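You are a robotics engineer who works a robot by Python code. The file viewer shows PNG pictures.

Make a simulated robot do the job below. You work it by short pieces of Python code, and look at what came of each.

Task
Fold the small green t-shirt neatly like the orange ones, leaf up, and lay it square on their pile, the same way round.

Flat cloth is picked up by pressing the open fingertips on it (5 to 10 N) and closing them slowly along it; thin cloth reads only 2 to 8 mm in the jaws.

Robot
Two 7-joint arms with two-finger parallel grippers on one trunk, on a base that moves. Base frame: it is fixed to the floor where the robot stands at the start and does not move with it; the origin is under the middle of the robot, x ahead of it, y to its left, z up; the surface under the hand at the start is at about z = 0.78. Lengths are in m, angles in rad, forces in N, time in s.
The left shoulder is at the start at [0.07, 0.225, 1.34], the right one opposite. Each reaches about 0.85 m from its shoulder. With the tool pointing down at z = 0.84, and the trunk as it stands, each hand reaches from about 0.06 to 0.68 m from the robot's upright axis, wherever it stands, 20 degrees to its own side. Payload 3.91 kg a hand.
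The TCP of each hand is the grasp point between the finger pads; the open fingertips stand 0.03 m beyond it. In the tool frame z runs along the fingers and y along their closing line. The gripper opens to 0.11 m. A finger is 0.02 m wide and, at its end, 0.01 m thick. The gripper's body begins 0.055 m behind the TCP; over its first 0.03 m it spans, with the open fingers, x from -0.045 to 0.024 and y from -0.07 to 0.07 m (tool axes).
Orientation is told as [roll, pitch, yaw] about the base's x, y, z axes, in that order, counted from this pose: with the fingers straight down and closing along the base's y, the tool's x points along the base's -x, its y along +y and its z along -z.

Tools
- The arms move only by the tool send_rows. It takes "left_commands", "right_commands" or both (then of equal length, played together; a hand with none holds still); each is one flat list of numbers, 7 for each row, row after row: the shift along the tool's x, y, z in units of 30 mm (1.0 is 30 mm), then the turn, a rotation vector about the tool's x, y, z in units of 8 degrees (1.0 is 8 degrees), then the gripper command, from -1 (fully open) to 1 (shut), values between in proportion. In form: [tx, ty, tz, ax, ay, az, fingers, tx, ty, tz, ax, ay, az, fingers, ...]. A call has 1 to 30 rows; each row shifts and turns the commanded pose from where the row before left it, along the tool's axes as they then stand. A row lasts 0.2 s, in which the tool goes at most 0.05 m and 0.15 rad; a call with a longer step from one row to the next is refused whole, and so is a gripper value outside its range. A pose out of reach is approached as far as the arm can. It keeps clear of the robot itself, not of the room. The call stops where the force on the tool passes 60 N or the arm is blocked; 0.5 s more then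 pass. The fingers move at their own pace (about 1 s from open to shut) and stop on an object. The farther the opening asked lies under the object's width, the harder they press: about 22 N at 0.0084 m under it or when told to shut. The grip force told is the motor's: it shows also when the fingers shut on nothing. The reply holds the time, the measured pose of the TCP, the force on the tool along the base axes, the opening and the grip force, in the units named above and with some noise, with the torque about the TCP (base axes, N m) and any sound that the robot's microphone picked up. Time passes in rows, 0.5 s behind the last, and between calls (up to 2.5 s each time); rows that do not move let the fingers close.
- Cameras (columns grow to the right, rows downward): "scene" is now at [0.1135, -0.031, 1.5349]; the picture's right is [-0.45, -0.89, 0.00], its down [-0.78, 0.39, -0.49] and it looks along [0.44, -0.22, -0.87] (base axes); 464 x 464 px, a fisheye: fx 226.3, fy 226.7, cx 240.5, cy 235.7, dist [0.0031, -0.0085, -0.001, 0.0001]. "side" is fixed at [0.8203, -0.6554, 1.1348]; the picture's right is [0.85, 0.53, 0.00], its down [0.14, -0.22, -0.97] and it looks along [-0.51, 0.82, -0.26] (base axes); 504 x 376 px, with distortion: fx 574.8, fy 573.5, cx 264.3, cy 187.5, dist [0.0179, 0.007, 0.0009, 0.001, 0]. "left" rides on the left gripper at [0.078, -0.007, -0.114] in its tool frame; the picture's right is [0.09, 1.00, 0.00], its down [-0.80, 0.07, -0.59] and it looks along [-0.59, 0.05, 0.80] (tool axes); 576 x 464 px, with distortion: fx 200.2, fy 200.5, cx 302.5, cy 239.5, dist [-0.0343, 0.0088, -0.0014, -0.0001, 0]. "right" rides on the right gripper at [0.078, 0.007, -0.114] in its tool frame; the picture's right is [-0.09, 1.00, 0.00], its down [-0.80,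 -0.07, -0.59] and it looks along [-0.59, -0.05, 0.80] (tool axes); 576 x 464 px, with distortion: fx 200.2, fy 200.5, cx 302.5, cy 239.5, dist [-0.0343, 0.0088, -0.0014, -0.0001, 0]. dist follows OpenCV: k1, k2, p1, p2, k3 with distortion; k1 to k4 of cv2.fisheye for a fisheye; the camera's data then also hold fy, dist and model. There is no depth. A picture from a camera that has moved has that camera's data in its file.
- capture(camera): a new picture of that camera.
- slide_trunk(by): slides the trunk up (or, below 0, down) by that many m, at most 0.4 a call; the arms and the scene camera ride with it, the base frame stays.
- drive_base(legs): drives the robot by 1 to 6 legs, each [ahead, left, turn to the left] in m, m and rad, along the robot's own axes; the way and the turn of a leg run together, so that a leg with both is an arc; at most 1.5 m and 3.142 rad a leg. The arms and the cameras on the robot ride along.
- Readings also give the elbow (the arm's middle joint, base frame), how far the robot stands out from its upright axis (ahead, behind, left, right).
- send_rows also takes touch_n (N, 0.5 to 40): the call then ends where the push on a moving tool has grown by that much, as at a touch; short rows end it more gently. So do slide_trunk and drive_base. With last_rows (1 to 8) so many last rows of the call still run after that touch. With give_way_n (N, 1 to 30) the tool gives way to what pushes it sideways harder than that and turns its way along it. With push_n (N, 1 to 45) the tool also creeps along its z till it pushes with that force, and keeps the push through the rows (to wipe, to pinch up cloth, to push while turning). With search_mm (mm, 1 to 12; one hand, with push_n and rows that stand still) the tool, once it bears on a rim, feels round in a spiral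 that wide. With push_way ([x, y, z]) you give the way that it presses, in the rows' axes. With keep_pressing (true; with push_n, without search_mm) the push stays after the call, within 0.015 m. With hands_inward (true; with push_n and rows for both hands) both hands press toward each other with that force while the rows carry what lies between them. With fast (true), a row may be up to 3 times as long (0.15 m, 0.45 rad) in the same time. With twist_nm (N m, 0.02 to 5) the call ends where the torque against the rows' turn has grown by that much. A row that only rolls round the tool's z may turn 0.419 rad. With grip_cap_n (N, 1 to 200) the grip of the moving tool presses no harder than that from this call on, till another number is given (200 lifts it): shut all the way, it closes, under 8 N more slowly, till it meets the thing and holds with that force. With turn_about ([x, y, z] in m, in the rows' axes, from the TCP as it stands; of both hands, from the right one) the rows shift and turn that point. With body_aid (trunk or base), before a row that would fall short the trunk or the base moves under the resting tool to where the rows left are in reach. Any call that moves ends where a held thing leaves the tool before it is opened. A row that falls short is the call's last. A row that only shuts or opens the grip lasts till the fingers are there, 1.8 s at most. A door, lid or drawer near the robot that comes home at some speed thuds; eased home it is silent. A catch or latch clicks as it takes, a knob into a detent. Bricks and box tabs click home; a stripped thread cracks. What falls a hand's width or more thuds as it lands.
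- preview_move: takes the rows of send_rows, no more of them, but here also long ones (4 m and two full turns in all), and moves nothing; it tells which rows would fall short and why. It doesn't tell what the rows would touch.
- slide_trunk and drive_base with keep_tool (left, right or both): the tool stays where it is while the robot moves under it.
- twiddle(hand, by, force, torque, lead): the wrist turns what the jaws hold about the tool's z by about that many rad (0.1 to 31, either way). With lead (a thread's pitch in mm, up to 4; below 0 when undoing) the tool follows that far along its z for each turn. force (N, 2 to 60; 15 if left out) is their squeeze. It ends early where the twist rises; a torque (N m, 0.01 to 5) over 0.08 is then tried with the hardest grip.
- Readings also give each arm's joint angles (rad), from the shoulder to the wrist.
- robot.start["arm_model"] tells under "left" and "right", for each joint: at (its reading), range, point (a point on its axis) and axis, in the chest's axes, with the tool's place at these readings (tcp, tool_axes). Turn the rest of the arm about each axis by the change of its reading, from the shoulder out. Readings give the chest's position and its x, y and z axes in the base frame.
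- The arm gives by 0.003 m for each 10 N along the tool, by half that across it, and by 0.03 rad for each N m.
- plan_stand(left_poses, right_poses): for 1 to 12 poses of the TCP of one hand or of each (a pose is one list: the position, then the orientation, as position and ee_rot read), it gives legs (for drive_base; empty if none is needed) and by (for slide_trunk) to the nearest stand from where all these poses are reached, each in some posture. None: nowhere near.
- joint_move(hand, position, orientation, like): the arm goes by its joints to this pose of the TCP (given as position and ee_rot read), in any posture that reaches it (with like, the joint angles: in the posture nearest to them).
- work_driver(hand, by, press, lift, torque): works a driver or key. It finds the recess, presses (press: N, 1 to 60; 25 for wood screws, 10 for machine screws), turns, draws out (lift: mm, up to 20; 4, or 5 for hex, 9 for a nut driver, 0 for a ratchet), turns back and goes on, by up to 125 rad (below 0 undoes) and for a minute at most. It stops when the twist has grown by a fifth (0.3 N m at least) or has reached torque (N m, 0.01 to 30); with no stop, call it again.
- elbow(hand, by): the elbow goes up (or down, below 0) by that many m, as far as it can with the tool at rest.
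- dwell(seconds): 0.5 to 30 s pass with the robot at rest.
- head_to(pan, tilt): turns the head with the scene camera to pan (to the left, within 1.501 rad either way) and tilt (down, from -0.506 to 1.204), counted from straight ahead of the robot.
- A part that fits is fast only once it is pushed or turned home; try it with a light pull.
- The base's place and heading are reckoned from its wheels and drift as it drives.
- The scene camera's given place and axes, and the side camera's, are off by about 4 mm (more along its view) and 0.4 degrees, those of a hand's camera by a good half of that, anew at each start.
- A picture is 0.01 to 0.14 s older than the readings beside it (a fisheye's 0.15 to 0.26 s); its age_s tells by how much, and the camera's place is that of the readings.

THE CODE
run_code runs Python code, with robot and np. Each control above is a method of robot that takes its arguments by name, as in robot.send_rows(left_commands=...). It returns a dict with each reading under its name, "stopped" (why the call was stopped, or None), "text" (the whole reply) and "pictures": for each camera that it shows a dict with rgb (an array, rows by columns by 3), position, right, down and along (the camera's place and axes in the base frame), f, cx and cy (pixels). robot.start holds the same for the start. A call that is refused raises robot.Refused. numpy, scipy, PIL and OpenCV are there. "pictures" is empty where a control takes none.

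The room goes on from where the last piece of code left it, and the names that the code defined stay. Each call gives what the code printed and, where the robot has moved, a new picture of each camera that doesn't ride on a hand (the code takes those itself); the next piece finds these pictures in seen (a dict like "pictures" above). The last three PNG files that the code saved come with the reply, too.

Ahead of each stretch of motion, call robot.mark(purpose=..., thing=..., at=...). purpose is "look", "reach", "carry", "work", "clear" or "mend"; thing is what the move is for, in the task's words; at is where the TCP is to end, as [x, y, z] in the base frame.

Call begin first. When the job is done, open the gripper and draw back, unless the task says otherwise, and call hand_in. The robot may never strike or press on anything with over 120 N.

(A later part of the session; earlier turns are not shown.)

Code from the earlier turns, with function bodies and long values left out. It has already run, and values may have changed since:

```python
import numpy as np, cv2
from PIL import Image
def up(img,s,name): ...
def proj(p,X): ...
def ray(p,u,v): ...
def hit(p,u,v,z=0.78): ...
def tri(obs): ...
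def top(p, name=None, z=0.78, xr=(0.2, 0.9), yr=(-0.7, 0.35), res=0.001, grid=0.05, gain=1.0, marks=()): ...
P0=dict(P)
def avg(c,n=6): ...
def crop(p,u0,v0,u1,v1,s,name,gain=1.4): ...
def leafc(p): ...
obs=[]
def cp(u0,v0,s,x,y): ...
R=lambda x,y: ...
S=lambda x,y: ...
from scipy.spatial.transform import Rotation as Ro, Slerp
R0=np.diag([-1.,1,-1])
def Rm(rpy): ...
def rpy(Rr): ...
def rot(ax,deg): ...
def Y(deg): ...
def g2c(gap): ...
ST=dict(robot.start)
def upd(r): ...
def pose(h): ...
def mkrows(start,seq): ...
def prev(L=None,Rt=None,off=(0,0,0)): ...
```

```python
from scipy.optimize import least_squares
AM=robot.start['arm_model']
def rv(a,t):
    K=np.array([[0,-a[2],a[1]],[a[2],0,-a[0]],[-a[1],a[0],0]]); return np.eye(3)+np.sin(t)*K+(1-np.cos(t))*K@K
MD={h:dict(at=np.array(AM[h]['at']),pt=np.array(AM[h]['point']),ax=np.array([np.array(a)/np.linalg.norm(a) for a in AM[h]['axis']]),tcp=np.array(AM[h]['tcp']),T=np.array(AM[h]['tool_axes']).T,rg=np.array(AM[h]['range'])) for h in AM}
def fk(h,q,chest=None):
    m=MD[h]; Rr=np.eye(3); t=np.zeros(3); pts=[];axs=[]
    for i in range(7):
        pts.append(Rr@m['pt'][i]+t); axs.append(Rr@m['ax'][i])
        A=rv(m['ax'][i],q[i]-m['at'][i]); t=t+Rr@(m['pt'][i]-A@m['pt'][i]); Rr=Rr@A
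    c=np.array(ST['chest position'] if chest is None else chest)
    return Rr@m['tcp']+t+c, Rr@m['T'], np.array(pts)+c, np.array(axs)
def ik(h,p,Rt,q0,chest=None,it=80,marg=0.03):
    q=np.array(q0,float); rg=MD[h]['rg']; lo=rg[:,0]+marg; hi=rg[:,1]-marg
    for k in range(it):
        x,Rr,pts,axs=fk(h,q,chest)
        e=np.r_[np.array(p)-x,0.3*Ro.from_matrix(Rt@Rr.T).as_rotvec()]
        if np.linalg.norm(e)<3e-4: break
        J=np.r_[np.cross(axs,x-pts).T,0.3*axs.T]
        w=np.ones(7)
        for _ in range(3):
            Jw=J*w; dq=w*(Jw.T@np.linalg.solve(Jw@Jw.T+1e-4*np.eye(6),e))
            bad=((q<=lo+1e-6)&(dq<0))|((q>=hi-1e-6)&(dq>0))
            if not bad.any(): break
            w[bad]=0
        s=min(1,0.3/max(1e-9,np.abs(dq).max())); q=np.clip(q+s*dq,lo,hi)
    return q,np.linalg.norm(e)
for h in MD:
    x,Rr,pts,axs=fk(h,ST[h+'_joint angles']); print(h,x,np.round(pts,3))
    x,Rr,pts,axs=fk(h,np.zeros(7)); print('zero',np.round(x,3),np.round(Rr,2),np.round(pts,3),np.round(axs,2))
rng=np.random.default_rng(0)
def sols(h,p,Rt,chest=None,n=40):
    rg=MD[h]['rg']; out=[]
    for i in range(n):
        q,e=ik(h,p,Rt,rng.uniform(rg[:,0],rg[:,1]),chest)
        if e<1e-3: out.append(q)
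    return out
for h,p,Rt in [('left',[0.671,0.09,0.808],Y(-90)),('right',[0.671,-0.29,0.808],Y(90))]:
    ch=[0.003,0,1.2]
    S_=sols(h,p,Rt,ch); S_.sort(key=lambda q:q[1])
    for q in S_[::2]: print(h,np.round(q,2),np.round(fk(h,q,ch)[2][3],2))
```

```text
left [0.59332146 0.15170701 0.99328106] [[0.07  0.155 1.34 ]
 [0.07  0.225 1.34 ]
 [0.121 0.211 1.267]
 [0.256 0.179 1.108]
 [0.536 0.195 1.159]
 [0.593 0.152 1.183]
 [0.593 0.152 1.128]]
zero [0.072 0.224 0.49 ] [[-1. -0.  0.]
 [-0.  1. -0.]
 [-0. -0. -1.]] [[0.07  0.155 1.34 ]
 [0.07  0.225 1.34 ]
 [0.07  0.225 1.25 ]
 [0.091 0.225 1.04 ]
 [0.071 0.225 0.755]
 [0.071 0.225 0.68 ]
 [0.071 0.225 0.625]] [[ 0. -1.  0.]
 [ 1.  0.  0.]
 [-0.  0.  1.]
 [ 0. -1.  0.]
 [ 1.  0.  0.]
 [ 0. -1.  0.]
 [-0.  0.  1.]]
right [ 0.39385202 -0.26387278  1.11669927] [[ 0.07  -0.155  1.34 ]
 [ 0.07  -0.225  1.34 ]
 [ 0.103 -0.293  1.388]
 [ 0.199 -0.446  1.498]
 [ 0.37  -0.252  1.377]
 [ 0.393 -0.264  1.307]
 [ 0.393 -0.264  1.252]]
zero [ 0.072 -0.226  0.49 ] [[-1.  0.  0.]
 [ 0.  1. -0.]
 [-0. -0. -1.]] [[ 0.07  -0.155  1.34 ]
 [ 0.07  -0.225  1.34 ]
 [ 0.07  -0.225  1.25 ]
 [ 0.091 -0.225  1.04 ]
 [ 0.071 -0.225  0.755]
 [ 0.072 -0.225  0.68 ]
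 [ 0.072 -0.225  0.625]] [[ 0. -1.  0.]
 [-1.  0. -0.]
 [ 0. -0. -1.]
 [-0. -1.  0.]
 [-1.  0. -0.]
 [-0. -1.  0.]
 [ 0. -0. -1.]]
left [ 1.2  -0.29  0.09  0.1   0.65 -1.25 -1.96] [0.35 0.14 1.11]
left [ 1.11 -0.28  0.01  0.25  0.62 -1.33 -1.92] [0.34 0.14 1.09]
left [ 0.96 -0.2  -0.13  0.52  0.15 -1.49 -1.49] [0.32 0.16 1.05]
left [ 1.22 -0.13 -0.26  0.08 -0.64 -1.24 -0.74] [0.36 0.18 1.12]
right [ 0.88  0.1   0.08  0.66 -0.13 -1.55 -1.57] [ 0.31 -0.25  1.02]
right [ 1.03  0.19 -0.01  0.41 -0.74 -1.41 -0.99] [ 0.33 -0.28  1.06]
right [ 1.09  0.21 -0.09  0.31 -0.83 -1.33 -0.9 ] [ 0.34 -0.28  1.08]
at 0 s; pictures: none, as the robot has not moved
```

```python
from scipy.optimize import minimize
def best(h,p,Rt,chest,q0=None,n=12):
    rg=MD[h]['rg'].copy(); rg[1,0]=0.0; rg[3,0]=0.25
    res=[]
    inits=[np.array(q0)] if q0 is not None else [np.array([0.5,0.4,0.3,1.2,-0.3,-1.3,0])+rng.normal(0,[.3,.3,.5,.3,.4,.3,1.5]) for i in range(n)]
    for q in inits:
        q,e=ik(h,p,Rt,np.clip(q,MD[h]['rg'][:,0],MD[h]['rg'][:,1]),chest)
        if e>1e-3: continue
        def cost(q): return np.sum(np.exp(-(q-rg[:,0])*5)+np.exp(-(rg[:,1]-q)*5))
        for k in range(40):
            x,Rr,pts,axs=fk(h,q,chest); J=np.r_[np.cross(axs,x-pts).T,0.3*axs.T]
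            nv=np.linalg.svd(J)[2][-1]; c0=cost(q); ok=False
            for s in (0.08,-0.08):
                q2,e2=ik(h,p,Rt,q+s*nv,chest,it=10)
                if e2<1e-3 and cost(q2)<c0-1e-5: q=q2; ok=True; break
            if not ok: break
        res.append((cost(q),q))
    if not res: return None
    res.sort(key=lambda a:a[0]); return res[0][1]
def show(name,h,p,Rt,chest,q0=None):
    q=best(h,p,Rt,chest,q0,n=6)
    if q is None: print(name,h,'NONE'); return
    rg=MD[h]['rg']; m=np.minimum(q-rg[:,0],rg[:,1]-q)
    pts=fk(h,q,chest)[2]
    print(name,h,np.round(q,2),'marg %.2f j%d'%(m.min(),m.argmin()+1),'elb',np.round(pts[3],2),'wr',np.round(pts[5],2)); return q
def TF(deg): return rot([0,1,0],-deg)   # fingers point forward by deg
for cz in [1.24,1.16]:
    ch=[0.003,-0.11,cz]; print('chest',ch)
    for nm,x,z,t in [('pinch far',0.671,0.808,0),('top',0.70,1.17,45),('mid',0.52,1.08,45),('end',0.36,0.815,35),('sleeve',0.69,0.808,0),('pinch near',0.483,0.808,0),('top near',0.32,1.17,0)]:
        show(nm,'left',[x,0.09,z],TF(t)@Y(-90),ch); show(nm,'right',[x,-0.29,z],TF(t)@Y(90),ch)
```

```text
chest [0.003, -0.11, 1.24]
pinch far left [ 0.94  0.02 -0.06  0.46 -0.36 -1.39 -1.2 ] marg 0.42 j2 elb [0.32 0.12 1.08] wr [0.67 0.09 1.  ]
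pinch far right [ 0.96 -0.   -0.09  0.43 -0.38 -1.38 -1.14] marg 0.40 j2 elb [ 0.33 -0.33  1.08] wr [ 0.67 -0.29  1.  ]
top left [ 0.86  0.01 -0.16  1.53  0.44 -1.61 -1.85] marg 0.39 j6 elb [0.31 0.11 1.06] wr [0.57 0.09 1.3 ]
top right [ 0.86 -0.   -0.19  1.53  0.38 -1.61 -1.76] marg 0.40 j6 elb [ 0.31 -0.33  1.06] wr [ 0.57 -0.29  1.3 ]
mid left [ 2.11  0.98 -2.01  2.22 -1.11 -0.49  1.16] marg 0.29 j4 elb [0.23 0.35 1.32] wr [0.39 0.09 1.21]
mid right [ 0.35  0.39 -0.49  2.24  0.8  -1.73 -1.76] marg 0.27 j4 elb [ 0.18 -0.44  0.98] wr [ 0.39 -0.29  1.21]
end left [ 0.21  1.19 -1.19  2.25  0.1  -1.04 -0.22] marg 0.26 j4 elb [0.1  0.39 1.11] wr [0.25 0.09 0.97]
end right [ 0.18  1.11 -1.18  2.25  0.17 -1.08 -0.32] marg 0.27 j4 elb [ 0.1  -0.59  1.09] wr [ 0.25 -0.29  0.97]
sleeve left NONE
sleeve right NONE
pinch near left [ 1.48  0.64 -2.01  1.54 -1.08 -0.05  0.9 ] marg 0.38 j5 elb [0.32 0.28 1.21] wr [0.48 0.09 1.  ]
pinch near right [ 1.49  0.59 -2.02  1.53 -1.07 -0.05  0.94] marg 0.39 j5 elb [ 0.33 -0.49  1.21] wr [ 0.48 -0.29  1.  ]
top near left NONE
top near right NONE
chest [0.003, -0.11, 1.16]
pinch far left [ 1.01  0.04  0.03  0.57 -0.86 -1.58 -0.76] marg 0.43 j6 elb [0.33 0.13 1.02] wr [0.67 0.09 1.  ]
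pinch far right [ 1.02  0.02  0.01  0.55 -0.86 -1.57 -0.73] marg 0.42 j2 elb [ 0.34 -0.34  1.02] wr [ 0.67 -0.29  1.  ]
top left [ 1.1   0.04 -0.26  1.41  0.73 -1.75 -2.05] marg 0.26 j6 elb [0.35 0.12 1.04] wr [0.57 0.09 1.3 ]
top right [ 2.22  0.51 -1.97  1.32 -1.1   0.    0.83] marg 0.37 j5 elb [ 0.29 -0.46  1.32] wr [ 0.57 -0.29  1.3 ]
mid left [ 0.54  0.34 -0.35  2.25  0.62 -1.96 -1.72] marg 0.05 j6 elb [0.23 0.21 0.92] wr [0.39 0.09 1.21]
mid right [ 0.56  0.33 -0.4   2.24  0.58 -1.96 -1.64] marg 0.05 j6 elb [ 0.24 -0.42  0.93] wr [ 0.39 -0.29  1.21]
end left [ 0.59  1.26 -1.18  2.45 -0.81 -1.07  0.62] marg 0.06 j4 elb [0.14 0.4  1.07] wr [0.25 0.09 0.97]
end right [-0.05  1.01 -0.53  2.44 -0.86 -1.2   0.33] marg 0.08 j4 elb [ 0.08 -0.58  0.99] wr [ 0.25 -0.29  0.97]
sleeve left [ 1.04  0.02 -0.    0.51 -0.5  -1.55 -1.09] marg 0.42 j2 elb [0.34 0.12 1.02] wr [0.69 0.09 1.  ]
sleeve right [ 1.05 -0.01 -0.02  0.49 -0.51 -1.54 -1.05] marg 0.39 j2 elb [ 0.34 -0.33  1.03] wr [ 0.69 -0.29  1.  ]
pinch near left NONE
pinch near right [ 1.74  0.62 -2.1   1.69 -1.13  0.09  1.05] marg 0.34 j5 elb [ 0.32 -0.49  1.19] wr [ 0.48 -0.29  1.  ]
top near left NONE
top near right NONE
at 0 s; pictures: none, as the robot has not moved
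```

```python
crop(P0['scene'],0,0,464,464,2.4,'a.png',1.6)
crop(P0['side'],0,0,504,376,2.2,'b.png',1.8)
top(P0['scene'],'c.png',z=0.78,xr=(0.1,1.1),yr=(-1.1,0.5),res=0.0014,gain=1.5,grid=0.1)
print(hit(P0['side'],279,209), hit(P0['side'],503,246), hit(P0['side'],0,349))
print(hit(P0['right'],485,288),hit(P0['right'],133,310))
```

```text
[0.24492404 0.33111429 0.78      ] [0.67853746 0.34942968 0.78      ] [ 0.24626822 -0.30963137  0.78      ]
[0.91808026 0.33547804 0.78      ] [ 0.93122698 -0.97473879  0.78      ]
at 0 s; pictures: a.png, b.png, c.png
```

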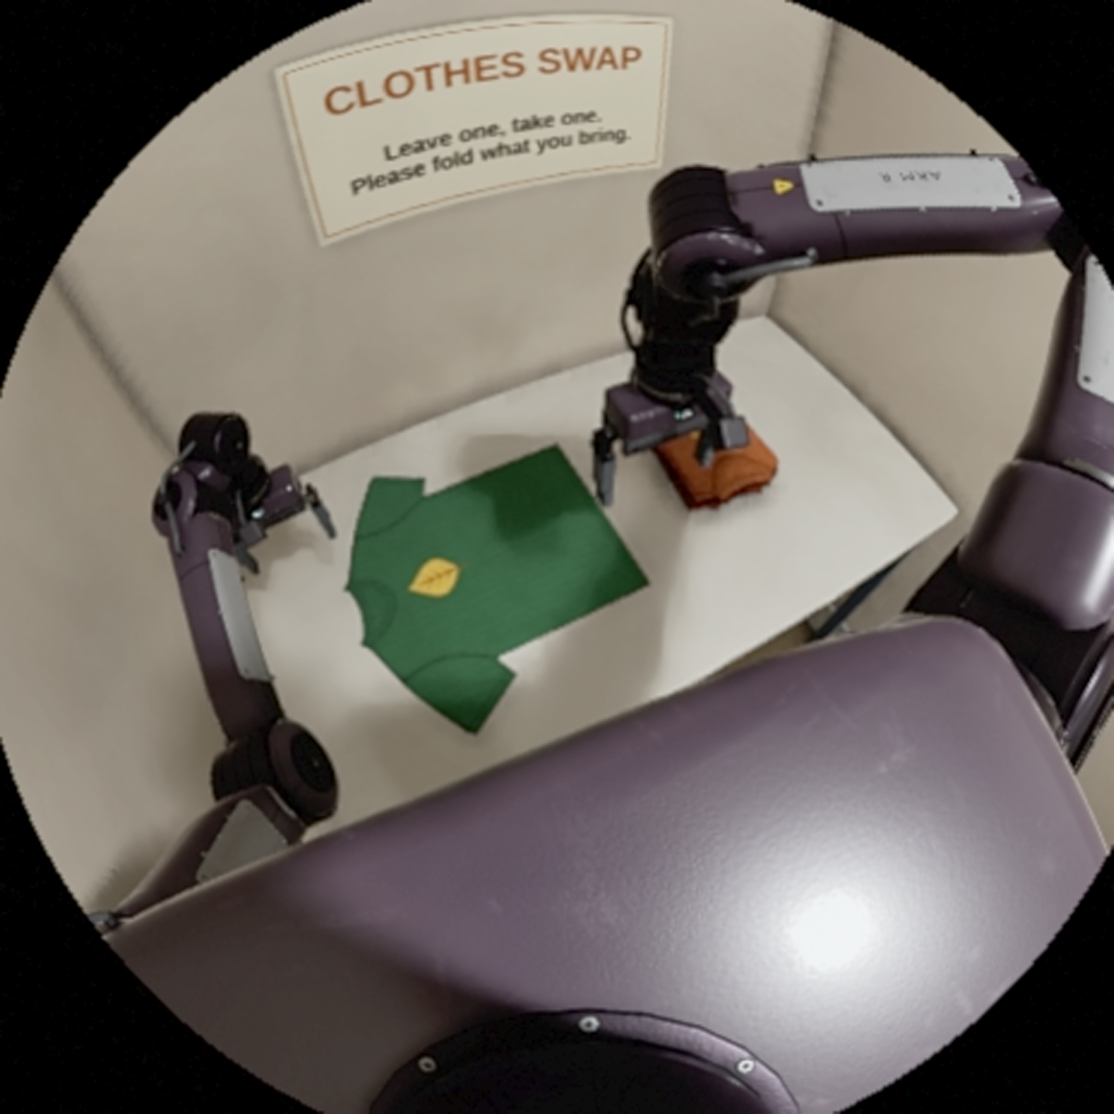

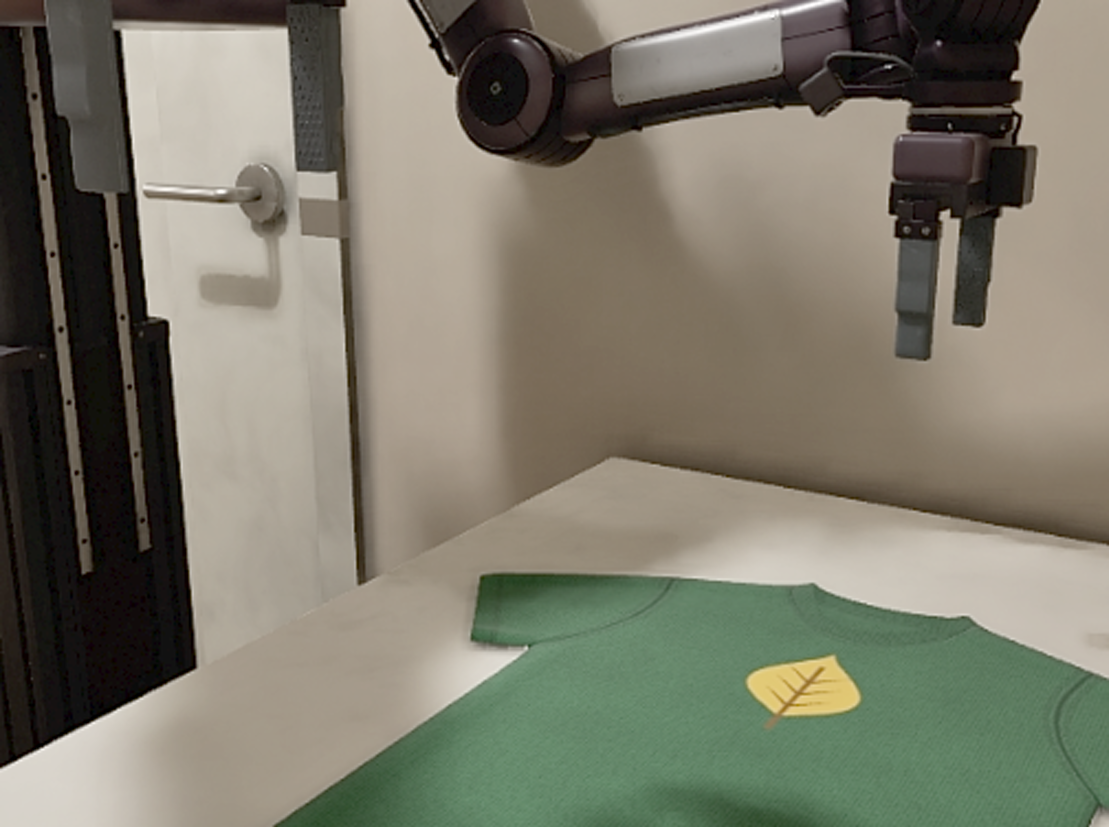

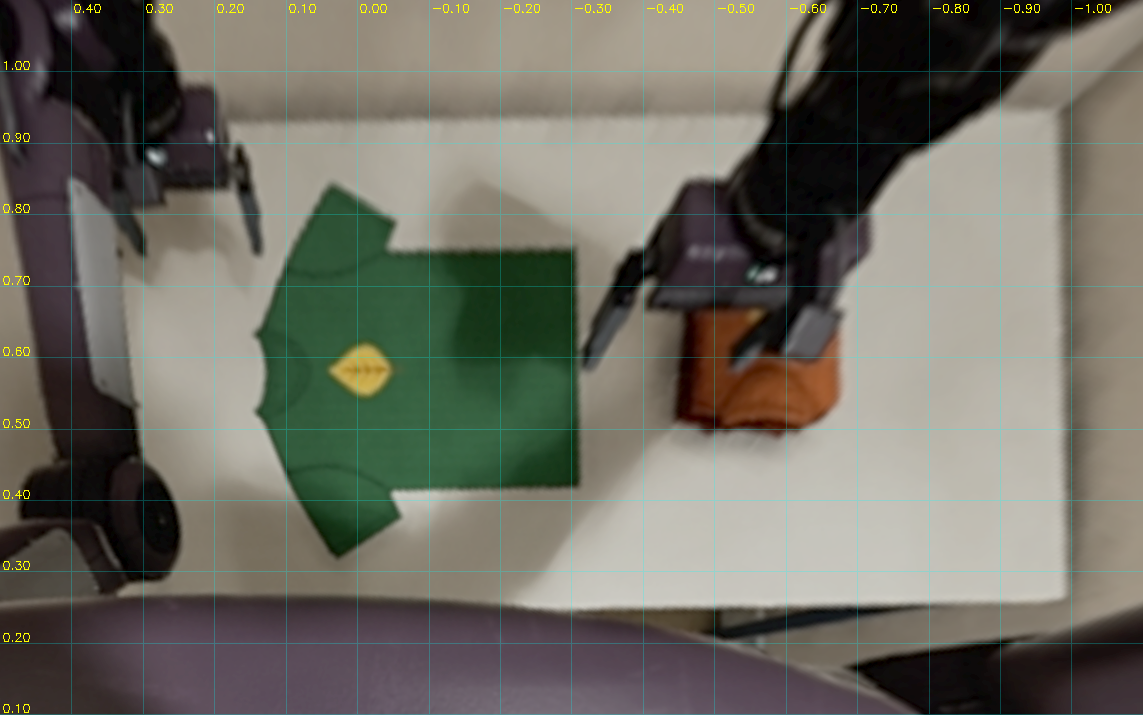

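```python
def segd(a,b,c,d):
    s=np.linspace(0,1,15)[:,None]; A=a+s*(b-a); B=c+s*(d-c)
    return np.min(np.linalg.norm(A[:,None]-B[None],axis=-1))
for by,yy,cz in [(-0.13,0.05,1.22),(-0.05,0.05,1.22),(-0.13,-0.33,1.25),(-0.3,-0.33,1.25),(-0.38,-0.33,1.28)]:
    ch=[0.003,by,cz]; print('chest',ch,'y',yy)
    for t,yawR in [(0,180),(10,180),(10,0)]:
        ql=show('t%d'%t,'left',[0.37,yy,0.81],TF(t)@Y(0),ch,[0.3,0.2,-0.6,1.6,0,-1.6,0]); qr=show('t%d y%d'%(t,yawR),'right',[0.515,yy,0.81],TF(-t)@Y(yawR),ch,[0.8,0.2,-0.6,0.9,-0.3,-1.5,-2 if yawR else 0.5])
        if ql is not None and qr is not None:
            a=fk('left',ql,ch)[2]; b=fk('right',qr,ch)[2]
            print('   arm dist',round(min(segd(a[i],a[i+1],b[j],b[j+1]) for i in (3,4,5) for j in (3,4,5)),3))
q0=np.array(ST['right_joint angles'])
ch=np.array(ST['chest position'])
q1=show('goal','right',[0.66,-0.17,1.02],Y(90),ch,[0.96,0.1,-0.2,0.5,-0.4,-1.4,-1.1])
for s in np.linspace(0,1,11):
    x,Rr,pts,_=fk('right',q0+(q1-q0)*s); print(round(s,1),np.round(x,2),np.round(Rr[:,2],2),np.round(pts[3],2))
```

```text
chest [0.003, -0.13, 1.22] y 0.05
t0 left [-0.12  0.29 -0.43  2.04  0.71 -1.89 -0.21] marg 0.12 j6 elb [0.05 0.17 0.93] wr [0.37 0.05 1.  ]
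t0 y180 right NONE
t10 left [-0.2   0.32 -0.48  2.12  0.87 -1.69 -0.3 ] marg 0.32 j6 elb [0.03 0.18 0.93] wr [0.34 0.05 1.  ]
t10 y180 right NONE
t10 left [-0.2   0.32 -0.48  2.12  0.87 -1.69 -0.3 ] marg 0.32 j6 elb [0.03 0.18 0.93] wr [0.34 0.05 1.  ]
t10 y0 right NONE
chest [0.003, -0.05, 1.22] y 0.05
t0 left [ 0.01  0.25 -0.67  1.98  0.69 -1.9   0.03] marg 0.11 j6 elb [0.09 0.24 0.92] wr [0.37 0.05 1.  ]
t0 y180 right [ 0.53 -0.35 -0.48  1.03 -0.28 -1.66 -2.28] marg 0.05 j2 elb [ 0.23 -0.16  0.99] wr [0.51 0.05 1.  ]
   arm dist 0.101
t10 left [-0.06  0.33 -0.72  2.07  0.66 -1.7   0.12] marg 0.30 j6 elb [0.07 0.26 0.93] wr [0.34 0.05 1.  ]
t10 y180 right NONE
t10 left [-0.06  0.33 -0.72  2.07  0.66 -1.7   0.12] marg 0.30 j6 elb [0.07 0.26 0.93] wr [0.34 0.05 1.  ]
t10 y0 right NONE
chest [0.003, -0.13, 1.25] y -0.33
t0 left NONE
t0 y180 right [ 0.25 -0.07  0.11  1.47 -0.56 -1.75 -2.68] marg 0.26 j6 elb [ 0.17 -0.34  0.96] wr [ 0.51 -0.33  1.  ]
t10 left [ 0.34 -0.3  -1.06  1.24 -0.08 -1.58  1.17] marg 0.10 j2 elb [ 0.17 -0.01  0.99] wr [ 0.34 -0.33  1.  ]
t10 y180 right [ 0.35 -0.08  0.11  1.33 -0.41 -1.88 -2.8 ] marg 0.13 j6 elb [ 0.19 -0.33  0.97] wr [ 0.55 -0.33  1.  ]
   arm dist 0.014
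t10 left [ 0.34 -0.3  -1.06  1.24 -0.08 -1.58  1.17] marg 0.10 j2 elb [ 0.17 -0.01  0.99] wr [ 0.34 -0.33  1.  ]
t10 y0 right [ 0.4   0.07 -0.3   1.28  0.73 -1.91 -0.48] marg 0.10 j6 elb [ 0.21 -0.37  0.98] wr [ 0.55 -0.33  1.  ]
   arm dist 0.005
chest [0.003, -0.3, 1.25] y -0.33
t0 left [ 0.15  0.02 -0.91  1.67  0.64 -1.79  0.28] marg 0.22 j6 elb [ 0.13 -0.08  0.95] wr [ 0.37 -0.33  1.  ]
t0 y180 right [ 0.34 -0.15 -0.34  1.33 -0.19 -1.7  -2.58] marg 0.25 j2 elb [ 0.19 -0.47  0.98] wr [ 0.51 -0.33  1.  ]
   arm dist 0.067
t10 left [ 0.12  0.13 -0.96  1.78  0.35 -1.65  0.61] marg 0.36 j6 elb [ 0.12 -0.05  0.95] wr [ 0.34 -0.33  1.  ]
t10 y180 right [ 0.43 -0.22 -0.28  1.17 -0.05 -1.81 -2.74] marg 0.19 j2 elb [ 0.21 -0.45  0.99] wr [ 0.55 -0.33  1.  ]
   arm dist 0.074
t10 left [ 0.12  0.13 -0.96  1.78  0.35 -1.65  0.61] marg 0.36 j6 elb [ 0.12 -0.05  0.95] wr [ 0.34 -0.33  1.  ]
t10 y0 right [ 0.48 -0.19 -0.45  1.11  0.56 -1.82 -0.07] marg 0.19 j6 elb [ 0.22 -0.46  1.  ] wr [ 0.55 -0.33  1.  ]
   arm dist 0.059
chest [0.003, -0.38, 1.28] y -0.33
t0 left [-0.    0.12 -0.73  1.76  0.66 -1.71  0.08] marg 0.30 j6 elb [ 0.08 -0.13  0.98] wr [ 0.37 -0.33  1.  ]
t0 y180 right [ 1.14 -0.15 -1.56  0.65 -1.27 -0.31 -0.81] marg 0.19 j5 elb [ 0.34 -0.54  1.16] wr [ 0.51 -0.33  1.  ]
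   arm dist 0.145
t10 left [-0.09  0.22 -0.7   1.87  0.19 -1.53  0.54] marg 0.47 j6 elb [ 0.06 -0.1   0.98] wr [ 0.34 -0.33  1.  ]
t10 y180 right [ 0.79 -0.29 -0.31  0.52 -0.99 -1.46 -1.74] marg 0.11 j2 elb [ 0.29 -0.51  1.09] wr [ 0.55 -0.33  1.  ]
   arm dist 0.157
t10 left [-0.09  0.22 -0.7   1.87  0.19 -1.53  0.54] marg 0.47 j6 elb [ 0.06 -0.1   0.98] wr [ 0.34 -0.33  1.  ]
t10 y0 right [ 0.79 -0.29 -0.31  0.51 -1.   -1.45  1.41] marg 0.11 j2 elb [ 0.29 -0.51  1.09] wr [ 0.55 -0.33  1.  ]
   arm dist 0.158
goal right [ 1.06 -0.01  0.1   0.56 -1.15 -1.67 -0.46] marg 0.31 j5 elb [ 0.34 -0.22  1.21] wr [ 0.66 -0.17  1.21]
0.0 [ 0.39 -0.26  1.12] [ 0.  0. -1.] [ 0.2  -0.45  1.5 ]
0.1 [ 0.49 -0.34  1.18] [ 0.37  0.02 -0.93] [ 0.15 -0.49  1.47]
0.2 [ 0.54 -0.44  1.24] [ 0.61 -0.07 -0.79] [ 0.11 -0.51  1.42]
0.3 [ 0.55 -0.54  1.26] [ 0.71 -0.21 -0.68] [ 0.09 -0.52  1.35]
0.4 [ 0.54 -0.62  1.23] [ 0.69 -0.33 -0.65] [ 0.09 -0.52  1.29]
0.5 [ 0.54 -0.66  1.16] [ 0.61 -0.36 -0.71] [ 0.12 -0.5   1.23]
0.6 [ 0.55 -0.63  1.08] [ 0.5  -0.29 -0.81] [ 0.16 -0.46  1.18]
0.7 [ 0.59 -0.55  1.01] [ 0.39 -0.16 -0.91] [ 0.21 -0.42  1.16]
0.8 [ 0.63 -0.44  0.98] [ 0.26 -0.03 -0.97] [ 0.26 -0.36  1.15]
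0.9 [ 0.66 -0.3   0.98] [ 0.12  0.04 -0.99] [ 0.31 -0.29  1.17]
1.0 [ 0.66 -0.17  1.02] [ 0.  0. -1.] [ 0.34 -0.22  1.21]
at 0 s; pictures: none, as the robot has not moved
```

```python
def manifold(h,p,Rt,chest,step=0.15):
    out=[]
    q=None
    for q0 in ([0.3,0.2,-0.6,1.6,0,-1.6,0],[0.9,0.2,-0.8,0.9,-0.5,-1.2,0],[1.3,0.5,-1.8,1.3,-1,-0.2,0]):
        for j7 in (0,-2,2):
            q0=list(q0);q0[6]=j7
            q,e=ik(h,p,Rt,q0,chest,it=40)
            if e<1e-3: break
        if e<1e-3: break
    if e>=1e-3: return out
    out.append(q)
    for sg in (1,-1):
        qq=q.copy(); last=None
        for k in range(30):
            x,Rr,pts,axs=fk(h,qq,chest); J=np.r_[np.cross(axs,x-pts).T,0.3*axs.T]
            nv=np.linalg.svd(J)[2][-1]
            if last is None: nv=nv*sg*np.sign(nv[2])
            elif nv@last<0: nv=-nv
            last=nv
            q2,e2=ik(h,p,Rt,qq+step*nv,chest,it=8)
            if e2>1e-3 or np.linalg.norm(q2-qq)<0.3*step: break
            qq=q2; out.append(qq)
    return out
def bodyclear(pts,chest):
    # chest box and column, rough
    P_=np.concatenate([np.linspace(pts[2],pts[3],6)[2:],np.linspace(pts[3],pts[4],7),np.linspace(pts[5],pts[6],2)])-chest
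    d=np.maximum(np.abs(P_-[0,0,-0.08])-[0.14,0.13,0.2],0)
    return np.linalg.norm(d,axis=1).min()-0.045
def pair(pl,Rl,pr,Rr_,base,cz):
    B=rot([0,0,1],base[2]); o=np.array([base[0],base[1],0]); ch=np.array([0.003,0,cz])
    out={}
    for h,p,Rt in (('left',pl,Rl),('right',pr,Rr_)):
        M=manifold(h,B.T@(np.array(p)-o),B.T@Rt,ch); rg=MD[h]['rg']; L=[]
        for q in M:
            pts=fk(h,q,ch)[2]; m=np.minimum(q-rg[:,0],rg[:,1]-q).min()
            ew=B@pts[3]+o
            L.append((min(m*0.25,bodyclear(pts,ch),0.30-ew[1],ew[1]+0.94),q,pts))
        if not L: return (-1,h)
        out[h]=L
    bestv=(-1,None)
    for a in out['left'][::2]:
        for b in out['right'][::2]:
            v=min(a[0],b[0])
            if v<bestv[0]: continue
            d=min(segd(a[2][i],a[2][i+1],b[2][j],b[2][j+1]) for i in (3,4,5) for j in (3,4,5))-0.10
            v=min(v,d)
            if v>bestv[0]: bestv=(v,d,a[1],b[1])
    return bestv
import time; t0=time.time()
def half(phi,H):
    Z=rot([0,0,1],phi); u=Z@[0,1,0]; w=Z@[1,0,0]
    H=np.array([H[0],H[1],0.81]); ps=[]
    for s,z in ((0.38,0),(0.19,0.17),(0,0)):
        c=H+u*s+[0,0,z]
        ps.append((c+w*0.02,Z@TF(8)@Y(0),c+w*0.17,Z@Y(180)))
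    return ps
for phi,H in ((0,(0.34,-0.31)),(-20,(0.29,-0.27)),(-45,(0.28,-0.15)),(-90,(0.29,0.0))):
    ps=half(phi,H)
    for base in ([(0,-0.13,0),(0,-0.35,0),(-0.05,-0.2,20),(-0.05,-0.35,20),(-0.05,-0.5,20)] if phi>-50 else [(0,-0.1,0)]):
        print(phi,base,[np.round(pair(*p,base,1.27)[0],3) for p in ps],round(time.time()-t0))
```

```text
0 (0, -0.13, 0) [np.int64(-1), np.float64(0.053), np.float64(-0.056)] 1
0 (0, -0.35, 0) [np.int64(-1), np.int64(-1), np.float64(0.02)] 1
0 (-0.05, -0.2, 20) [np.int64(-1), np.float64(0.036), np.int64(-1)] 2
0 (-0.05, -0.35, 20) [np.int64(-1), np.float64(0.018), np.float64(0.03)] 2
0 (-0.05, -0.5, 20) [np.int64(-1), np.int64(-1), np.float64(0.033)] 2
-20 (0, -0.13, 0) [np.int64(-1), np.float64(0.025), np.float64(-0.016)] 3
-20 (0, -0.35, 0) [np.int64(-1), np.int64(-1), np.float64(0.001)] 3
-20 (-0.05, -0.2, 20) [np.int64(-1), np.float64(0.068), np.float64(-0.003)] 4
-20 (-0.05, -0.35, 20) [np.int64(-1), np.float64(0.023), np.float64(-0.003)] 4
-20 (-0.05, -0.5, 20) [np.int64(-1), np.int64(-1), np.float64(0.017)] 5
-45 (0, -0.13, 0) [np.int64(-1), np.float64(0.063), np.float64(-0.013)] 5
-45 (0, -0.35, 0) [np.int64(-1), np.int64(-1), np.float64(-0.012)] 6
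-45 (-0.05, -0.2, 20) [np.int64(-1), np.float64(-0.005), np.float64(-0.018)] 6
-45 (-0.05, -0.35, 20) [np.int64(-1), np.float64(0.033), np.float64(-0.0)] 7
-45 (-0.05, -0.5, 20) [np.int64(-1), np.int64(-1), np.float64(0.043)] 7
-90 (0, -0.1, 0) [np.int64(-1), np.float64(0.069), np.float64(-0.005)] 7
at 0 s; pictures: none, as the robot has not moved
```

```python
t0=time.time()
def f3(v): 
    return '  --  ' if v[0]==-1 else '%6.3f'%v[0]
for cz in (1.2,1.3):
  for sep,xs in ((0.15,(0.30,0.35,0.40)),):
    for x in xs:
        print('short cz',cz,'x',x,[ (yy,f3(pair([x,yy-0.3,0.81],TF(8)@Y(0),[x+sep,yy-0.3,0.81],Y(180),(0,-0.3,0),cz))) for yy in (-0.1,-0.05,0,0.05,0.1,0.15,0.2)])
for cz in (1.2,1.26):
  for phi in (-45,-60,-75,-90):
    Z=rot([0,0,1],phi); u=Z@[0,1,0]
    H=np.array([0.29,0,0.81]); 
    print('long cz',cz,phi,[(yy,f3(pair(H+[0,yy-0.3,0]+0.37*u,Z@Y(-90),H+[0,yy-0.3,0],Z@Y(90),(0,-0.3,0),cz))) for yy in (-0.2,-0.1,-0.05,0,0.05,0.1,0.2)])
print(time.time()-t0)
```

```text
short cz 1.2 x 0.3 [(-0.1, '-0.047'), (-0.05, '-0.027'), (0, '-0.012'), (0.05, '-0.007'), (0.1, '-0.011'), (0.15, ' 0.017'), (0.2, '  --  ')]
short cz 1.2 x 0.35 [(-0.1, '-0.047'), (-0.05, '-0.028'), (0, '-0.010'), (0.05, '-0.007'), (0.1, '-0.011'), (0.15, '  --  '), (0.2, '  --  ')]
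short cz 1.2 x 0.4 [(-0.1, '-0.041'), (-0.05, '-0.019'), (0, ' 0.011'), (0.05, ' 0.023'), (0.1, ' 0.011'), (0.15, '  --  '), (0.2, '  --  ')]
short cz 1.3 x 0.3 [(-0.1, '-0.011'), (-0.05, ' 0.012'), (0, ' 0.021'), (0.05, ' 0.041'), (0.1, ' 0.046'), (0.15, ' 0.007'), (0.2, '  --  ')]
short cz 1.3 x 0.35 [(-0.1, ' 0.011'), (-0.05, ' 0.027'), (0, ' 0.034'), (0.05, ' 0.051'), (0.1, ' 0.024'), (0.15, '  --  '), (0.2, '  --  ')]
short cz 1.3 x 0.4 [(-0.1, ' 0.040'), (-0.05, ' 0.042'), (0, ' 0.050'), (0.05, ' 0.033'), (0.1, '  --  '), (0.15, '  --  '), (0.2, '  --  ')]
long cz 1.2 -45 [(-0.2, ' 0.033'), (-0.1, ' 0.014'), (-0.05, ' 0.006'), (0, ' 0.001'), (0.05, ' 0.000'), (0.1, '-0.007'), (0.2, '-0.034')]
long cz 1.2 -60 [(-0.2, ' 0.042'), (-0.1, ' 0.014'), (-0.05, ' 0.005'), (0, ' 0.001'), (0.05, ' 0.000'), (0.1, '-0.008'), (0.2, '-0.035')]
long cz 1.2 -75 [(-0.2, '  --  '), (-0.1, ' 0.014'), (-0.05, ' 0.005'), (0, ' 0.000'), (0.05, ' 0.000'), (0.1, '-0.001'), (0.2, '-0.033')]
long cz 1.2 -90 [(-0.2, '  --  '), (-0.1, '  --  '), (-0.05, '  --  '), (0, '-0.000'), (0.05, ' 0.000'), (0.1, '-0.001'), (0.2, '-0.033')]
long cz 1.26 -45 [(-0.2, ' 0.044'), (-0.1, ' 0.008'), (-0.05, ' 0.001'), (0, ' 0.001'), (0.05, ' 0.005'), (0.1, '-0.014'), (0.2, '-0.045')]
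long cz 1.26 -60 [(-0.2, ' 0.035'), (-0.1, ' 0.008'), (-0.05, ' 0.001'), (0, ' 0.001'), (0.05, ' 0.001'), (0.1, '-0.014'), (0.2, '-0.045')]
long cz 1.26 -75 [(-0.2, '  --  '), (-0.1, '  --  '), (-0.05, ' 0.001'), (0, ' 0.001'), (0.05, ' 0.001'), (0.1, '-0.014'), (0.2, '-0.045')]
long cz 1.26 -90 [(-0.2, '  --  '), (-0.1, '  --  '), (-0.05, '  --  '), (0, '  --  '), (0.05, '  --  '), (0.1, '-0.014'), (0.2, '-0.045')]
6.240118741989136
at 0 s; pictures: none, as the robot has not moved
```

```python
def rep(r=None):
    if r is not None:
        upd(r)
        if r.get('stopped'): print('STOPPED',r['stopped'])
    for h in ('left','right'):
        print(h,np.round(ST[h+'_position'],4),np.round(np.degrees(ST[h+'_ee_rot']),1),'F',np.round(ST[h+'_ft_force'],1),'gap',ST[h+'_finger_gap'],ST[h+'_finger_force'],'q',np.round(ST[h+'_joint angles'],2),'elb',ST[h+'_elbow'])
    print('t',ST['time_s'],'base',ST['robot x, y, heading'],'chest',ST['chest position'],'out',ST['stands out'])
robot.mark(purpose='reach',thing='green t-shirt',at=[0.671,-0.285,0.81])
try:
    r=robot.joint_move(hand='right',position=[0.665,-0.185,1.01],orientation=[0,0,np.pi/2],like=[0.96,0.05,-0.2,0.55,-0.4,-1.4,-1.1])
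    print(r['text']); rep(r)
except robot.Refused as e: print('refused',e)
```

```text
time_s: 6.4
left_position: [0.595, 0.152, 0.9926]
left_ee_rot: [0.002, 0.002, 0.0]
left_ft_force: [1.0, 0.9, -0.1]
left_moment: [0.0, 0.34, -0.07]
left_finger_gap: 0.11
left_finger_force: 0.1
left_joint angles: [0.604, -0.162, 0.133, 1.232, -0.703, -1.897, 0.658]
left_elbow: [0.255, 0.179, 1.107]
right_position: [0.6657, -0.1853, 1.0105]
right_ee_rot: [-0.004, 0.0, 1.569]
right_ft_force: [0.1, -2.2, -2.5]
right_moment: [0.34, -0.07, 0.0]
right_finger_gap: 0.11
right_finger_force: 0.0
right_joint angles: [0.888, -0.038, 0.096, 0.829, -0.63, -1.74, -0.977]
right_elbow: [0.315, -0.215, 1.166]
trunk travel left (down, up): [-0.835, 0.105]
robot x, y, heading: [-0.0008, -0.002, -0.001]
stands out: [0.74, 0.26, 0.29, 0.29]
chest position: [0.0042, -0.0002, 1.3421]
chest axes: [[1.0, 0.0, -0.0031], [0.0, 1.0, 0.0002], [0.0031, -0.0002, 1.0]]
head pan, tilt: [-0.463, 1.051]
left [0.595  0.152  0.9926] [0.1 0.1 0. ] F [ 1.   0.9 -0.1] gap 0.11 0.1 q [ 0.6  -0.16  0.13  1.23 -0.7  -1.9   0.66] elb [0.255, 0.179, 1.107]
right [ 0.6657 -0.1853  1.0105] [-0.2  0.  89.9] F [ 0.1 -2.2 -2.5] gap 0.11 0.0 q [ 0.89 -0.04  0.1   0.83 -0.63 -1.74 -0.98] elb [0.315, -0.215, 1.166]
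t 6.4 base [-0.0008, -0.002, -0.001] chest [0.0042, -0.0002, 1.3421] out [0.74, 0.26, 0.29, 0.29]
at 6 s; pictures: scene, side
```

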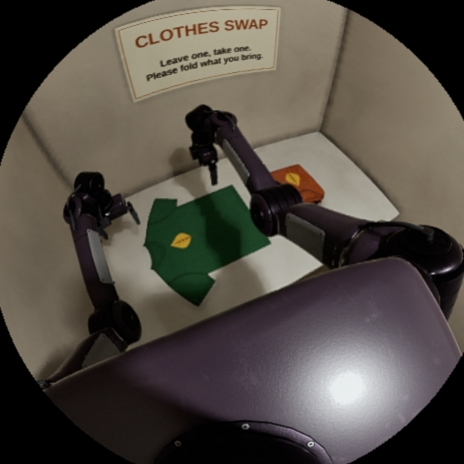

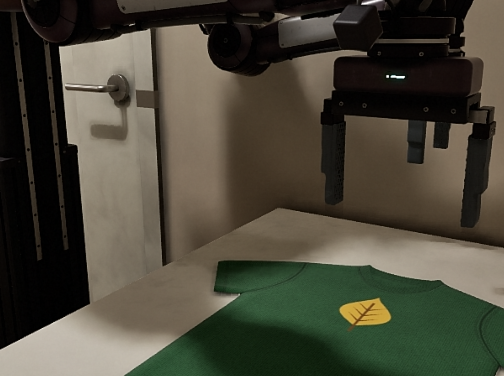

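```python
P1={c:avg(c) for c in ['scene','right']}
top(P1['scene'],'a.png',z=0.82,xr=(0.42,0.8),yr=(-0.72,-0.38),res=0.0005,gain=1.7)
top(P1['right'],'b.png',z=0.784,xr=(0.28,0.9),yr=(-0.5,0.18),res=0.0007,gain=1.5)
robot.mark(purpose='reach',thing='green t-shirt',at=[0.671,-0.285,0.81])
rep(robot.drive_base(legs=[[0,-0.10,0]]))
rep(robot.slide_trunk(by=-0.11))
```

```text
left [0.5952 0.0508 0.9926] [0.  0.1 0. ] F [-0.1 -1.   0.7] gap 0.11 0.0 q [ 0.6  -0.16  0.13  1.23 -0.7  -1.9   0.66] elb [0.255, 0.078, 1.107]
right [ 0.6653 -0.2866  1.0103] [-0.2  0.  89.9] F [-0.7  0.8 -1.3] gap 0.11 0.1 q [ 0.89 -0.04  0.1   0.83 -0.63 -1.74 -0.98] elb [0.315, -0.316, 1.166]
t 8.2 base [-0.0015, -0.1017, -0.003] chest [0.0043, -0.1008, 1.3421] out [0.74, 0.26, 0.29, 0.29]
left [0.5949 0.0504 0.8838] [0. 0. 0.] F [ 0.9 -1.2 -0.1] gap 0.11 0.0 q [ 0.61 -0.16  0.13  1.23 -0.7  -1.9   0.66] elb [0.255, 0.078, 0.997]
right [ 0.6653 -0.2869  0.9013] [-0.2  0.  89.9] F [ 0.  -1.1 -3.2] gap 0.11 0.1 q [ 0.89 -0.04  0.1   0.83 -0.62 -1.74 -0.99] elb [0.315, -0.316, 1.056]
t 10.1 base [-0.0015, -0.1017, -0.003] chest [0.0037, -0.1011, 1.2318] out [0.74, 0.26, 0.29, 0.29]
at 10 s; pictures: scene, side, a.png, b.png
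```

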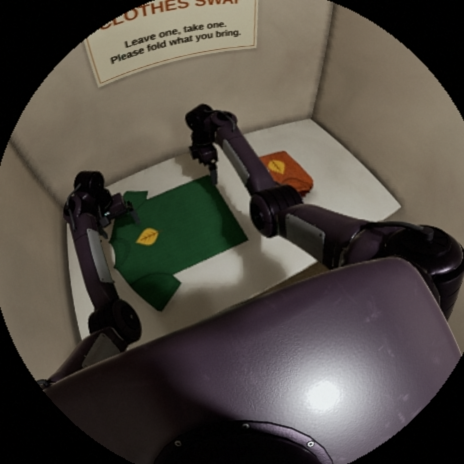

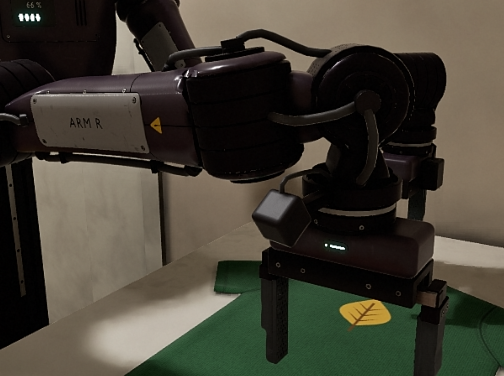

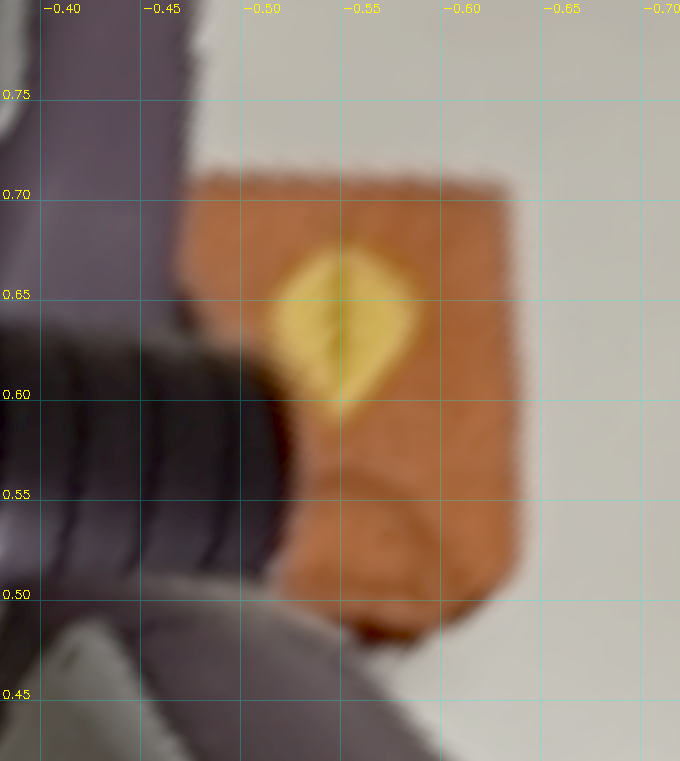

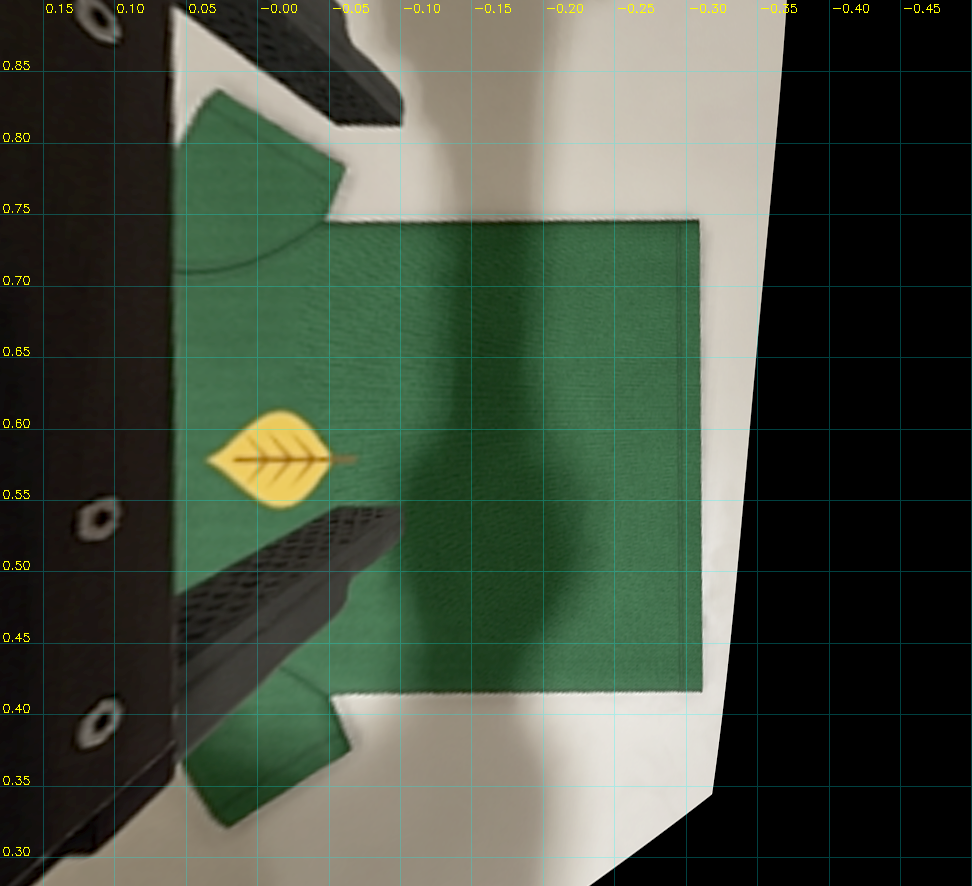

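```python
from scipy.interpolate import PchipInterpolator, CubicSpline
def path(start,wps,n,gap0=None,ease=True,tt=None):
    # wps: list of (pos,R,gap); smooth path, n rows
    ps=np.array([start[0]]+[np.array(w[0],float) for w in wps]); Rs=[start[1]]+[w[1] for w in wps]
    gs=np.array([gap0 if gap0 is not None else wps[0][2]]+[w[2] for w in wps])
    if tt is None:
        d=[np.linalg.norm(ps[i+1]-ps[i])+0.15*np.linalg.norm(Ro.from_matrix(Rs[i].T@Rs[i+1]).as_rotvec())+1e-4 for i in range(len(wps))]
        tt=np.r_[0,np.cumsum(d)]
    tt=np.array(tt,float); tt=tt/tt[-1]
    u=np.arange(1,n+1)/n
    if ease:
        v=np.minimum(1,np.minimum((np.arange(n)+1)/3.,(n-np.arange(n))/3.)); u=np.cumsum(v)/v.sum()
    u=np.clip(u,0,1)
    f=PchipInterpolator(tt,ps); sl=Slerp(tt,Ro.from_matrix(np.array(Rs)))
    return [(f(x),sl(x).as_matrix(),float(np.interp(x,tt,gs))) for x in u]
def chk(start,seq):
    r=np.array(mkrows(start,seq)).reshape(-1,7)
    return np.linalg.norm(r[:,:3],axis=1).max()*0.03, np.radians(8*np.linalg.norm(r[:,3:6],axis=1).max())
def go(L=None,Rt=None,startL=None,startR=None,quiet=False,**kw):
    if L: kw['left_commands']=mkrows(startL or pose('left'),L)
    if Rt: kw['right_commands']=mkrows(startR or pose('right'),Rt)
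    r=robot.send_rows(**kw); upd(r)
    known=('time_s','left_','right_','trunk travel','robot x','stands out','chest','head pan')
    ex=[l for l in r['text'].split('\n') if not l.startswith(known)]
    if ex: print('>>',' | '.join(ex))
    if not quiet: rep(r)
    return r
def TFY(t,yaw): return TF(t)@Y(yaw)
xs=0.672
Lw=[([xs,0.09,0.85],Y(-90),0.04),([xs,0.09,0.808],Y(-90),0.04),([0.68,0.085,0.92],TFY(15,-90),0),([0.72,0.07,1.06],TFY(35,-90),0),([0.76,0.06,1.175],TFY(45,-90),0),([0.70,0.06,1.12],TFY(45,-90),0),([0.55,0.06,0.98],TFY(40,-90),0),([0.42,0.06,0.86],TFY(35,-90),0),([0.35,0.06,0.815],TFY(35,-90),0)]
Rw=[([p[0]+0.002,p[1]-0.38,p[2]],Q@rot([0,0,1],180),g) for p,Q,g in Lw]
print(prev(Lw,Rw))
P2={c:avg(c) for c in ['left','right']}
top(P2['left'],'a.png',z=0.784,xr=(0.45,0.85),yr=(-0.15,0.2),res=0.0005,gain=1.5)
top(P2['right'],'b.png',z=0.784,xr=(0.4,0.85),yr=(-0.4,0.05),res=0.0005,gain=1.5)
```

```text
left hand would fall short: row 1, 2, 3, 4, 5, 6, 7, 8, 9 (row 1: the arm would meet the robot's body; short by 0.087 m and 1.484 rad; another posture of the arm reaches the last pose; with body_aid the robot looks for a place from which the rows are in reach)
at 10 s; pictures: scene, side, a.png, b.png
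```

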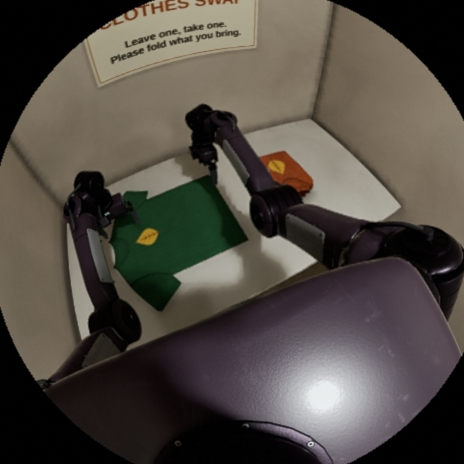

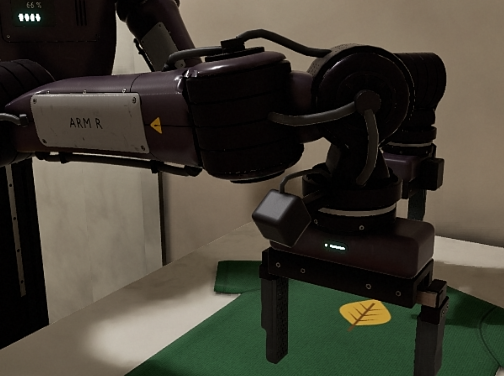

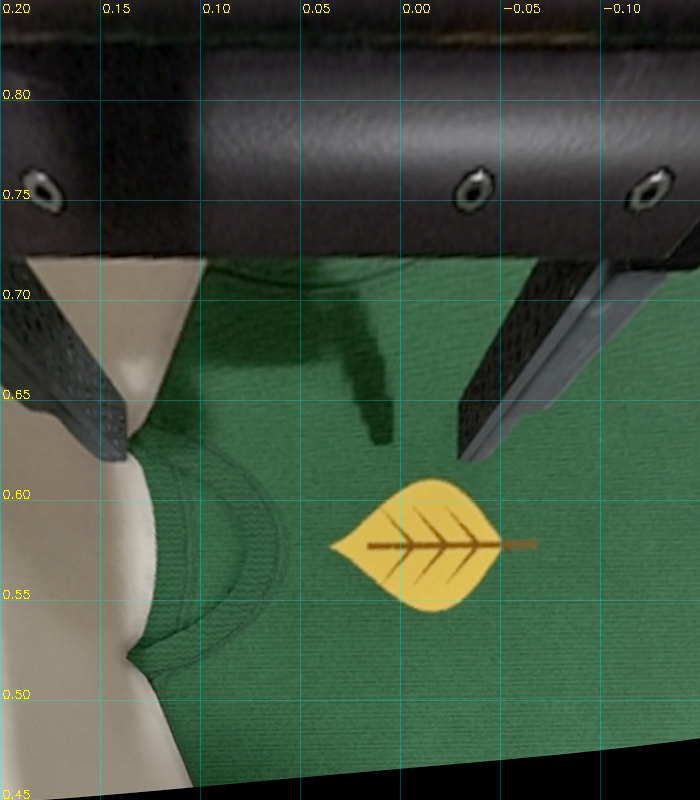

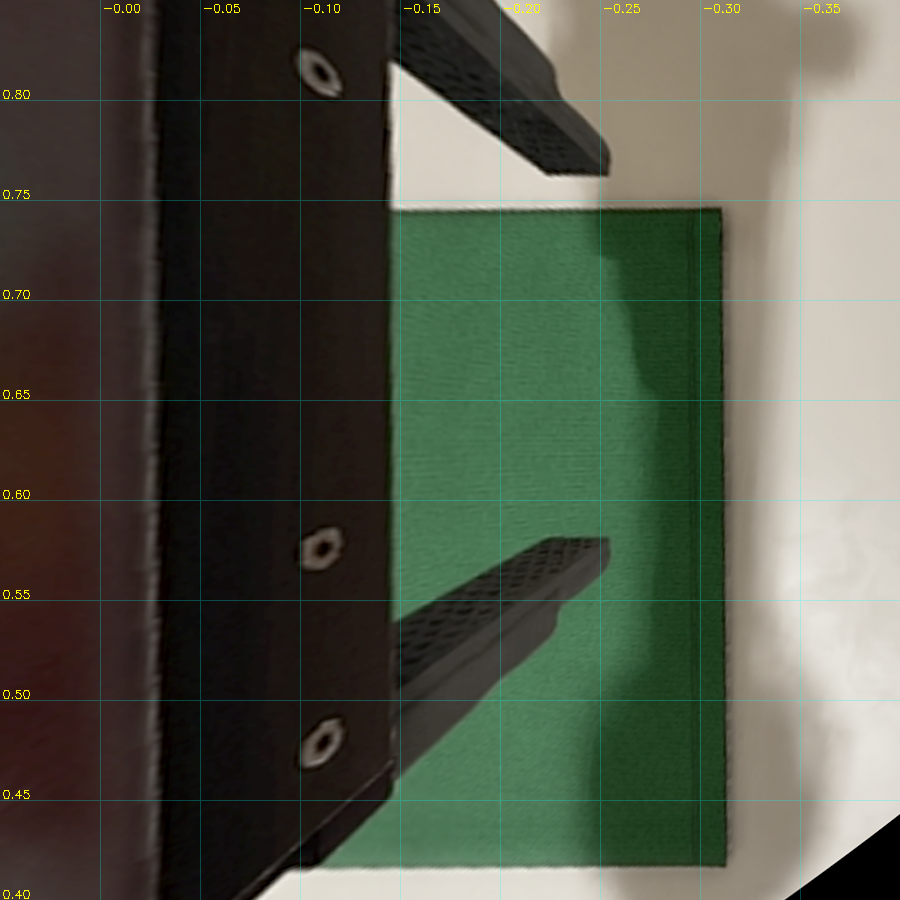

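```python
for pre in ([([0.672,0.09,0.86],Y(0),0.08)],[([0.64,0.07,0.87],Y(0),0.08)],[([0.66,0.08,0.86],Y(-10),0.08)]):
    print(pre[0][0],prev(pre+Lw))
Lw2=[(p,Q@rot([0,0,1],180),g) for p,Q,g in Lw]
print('inward',prev(Lw2))
```

```text
[0.672, 0.09, 0.86] every row is in reach
[0.64, 0.07, 0.87] every row is in reach
[0.66, 0.08, 0.86] every row is in reach
inward every row is in reach
at 10 s; pictures: scene, side
```

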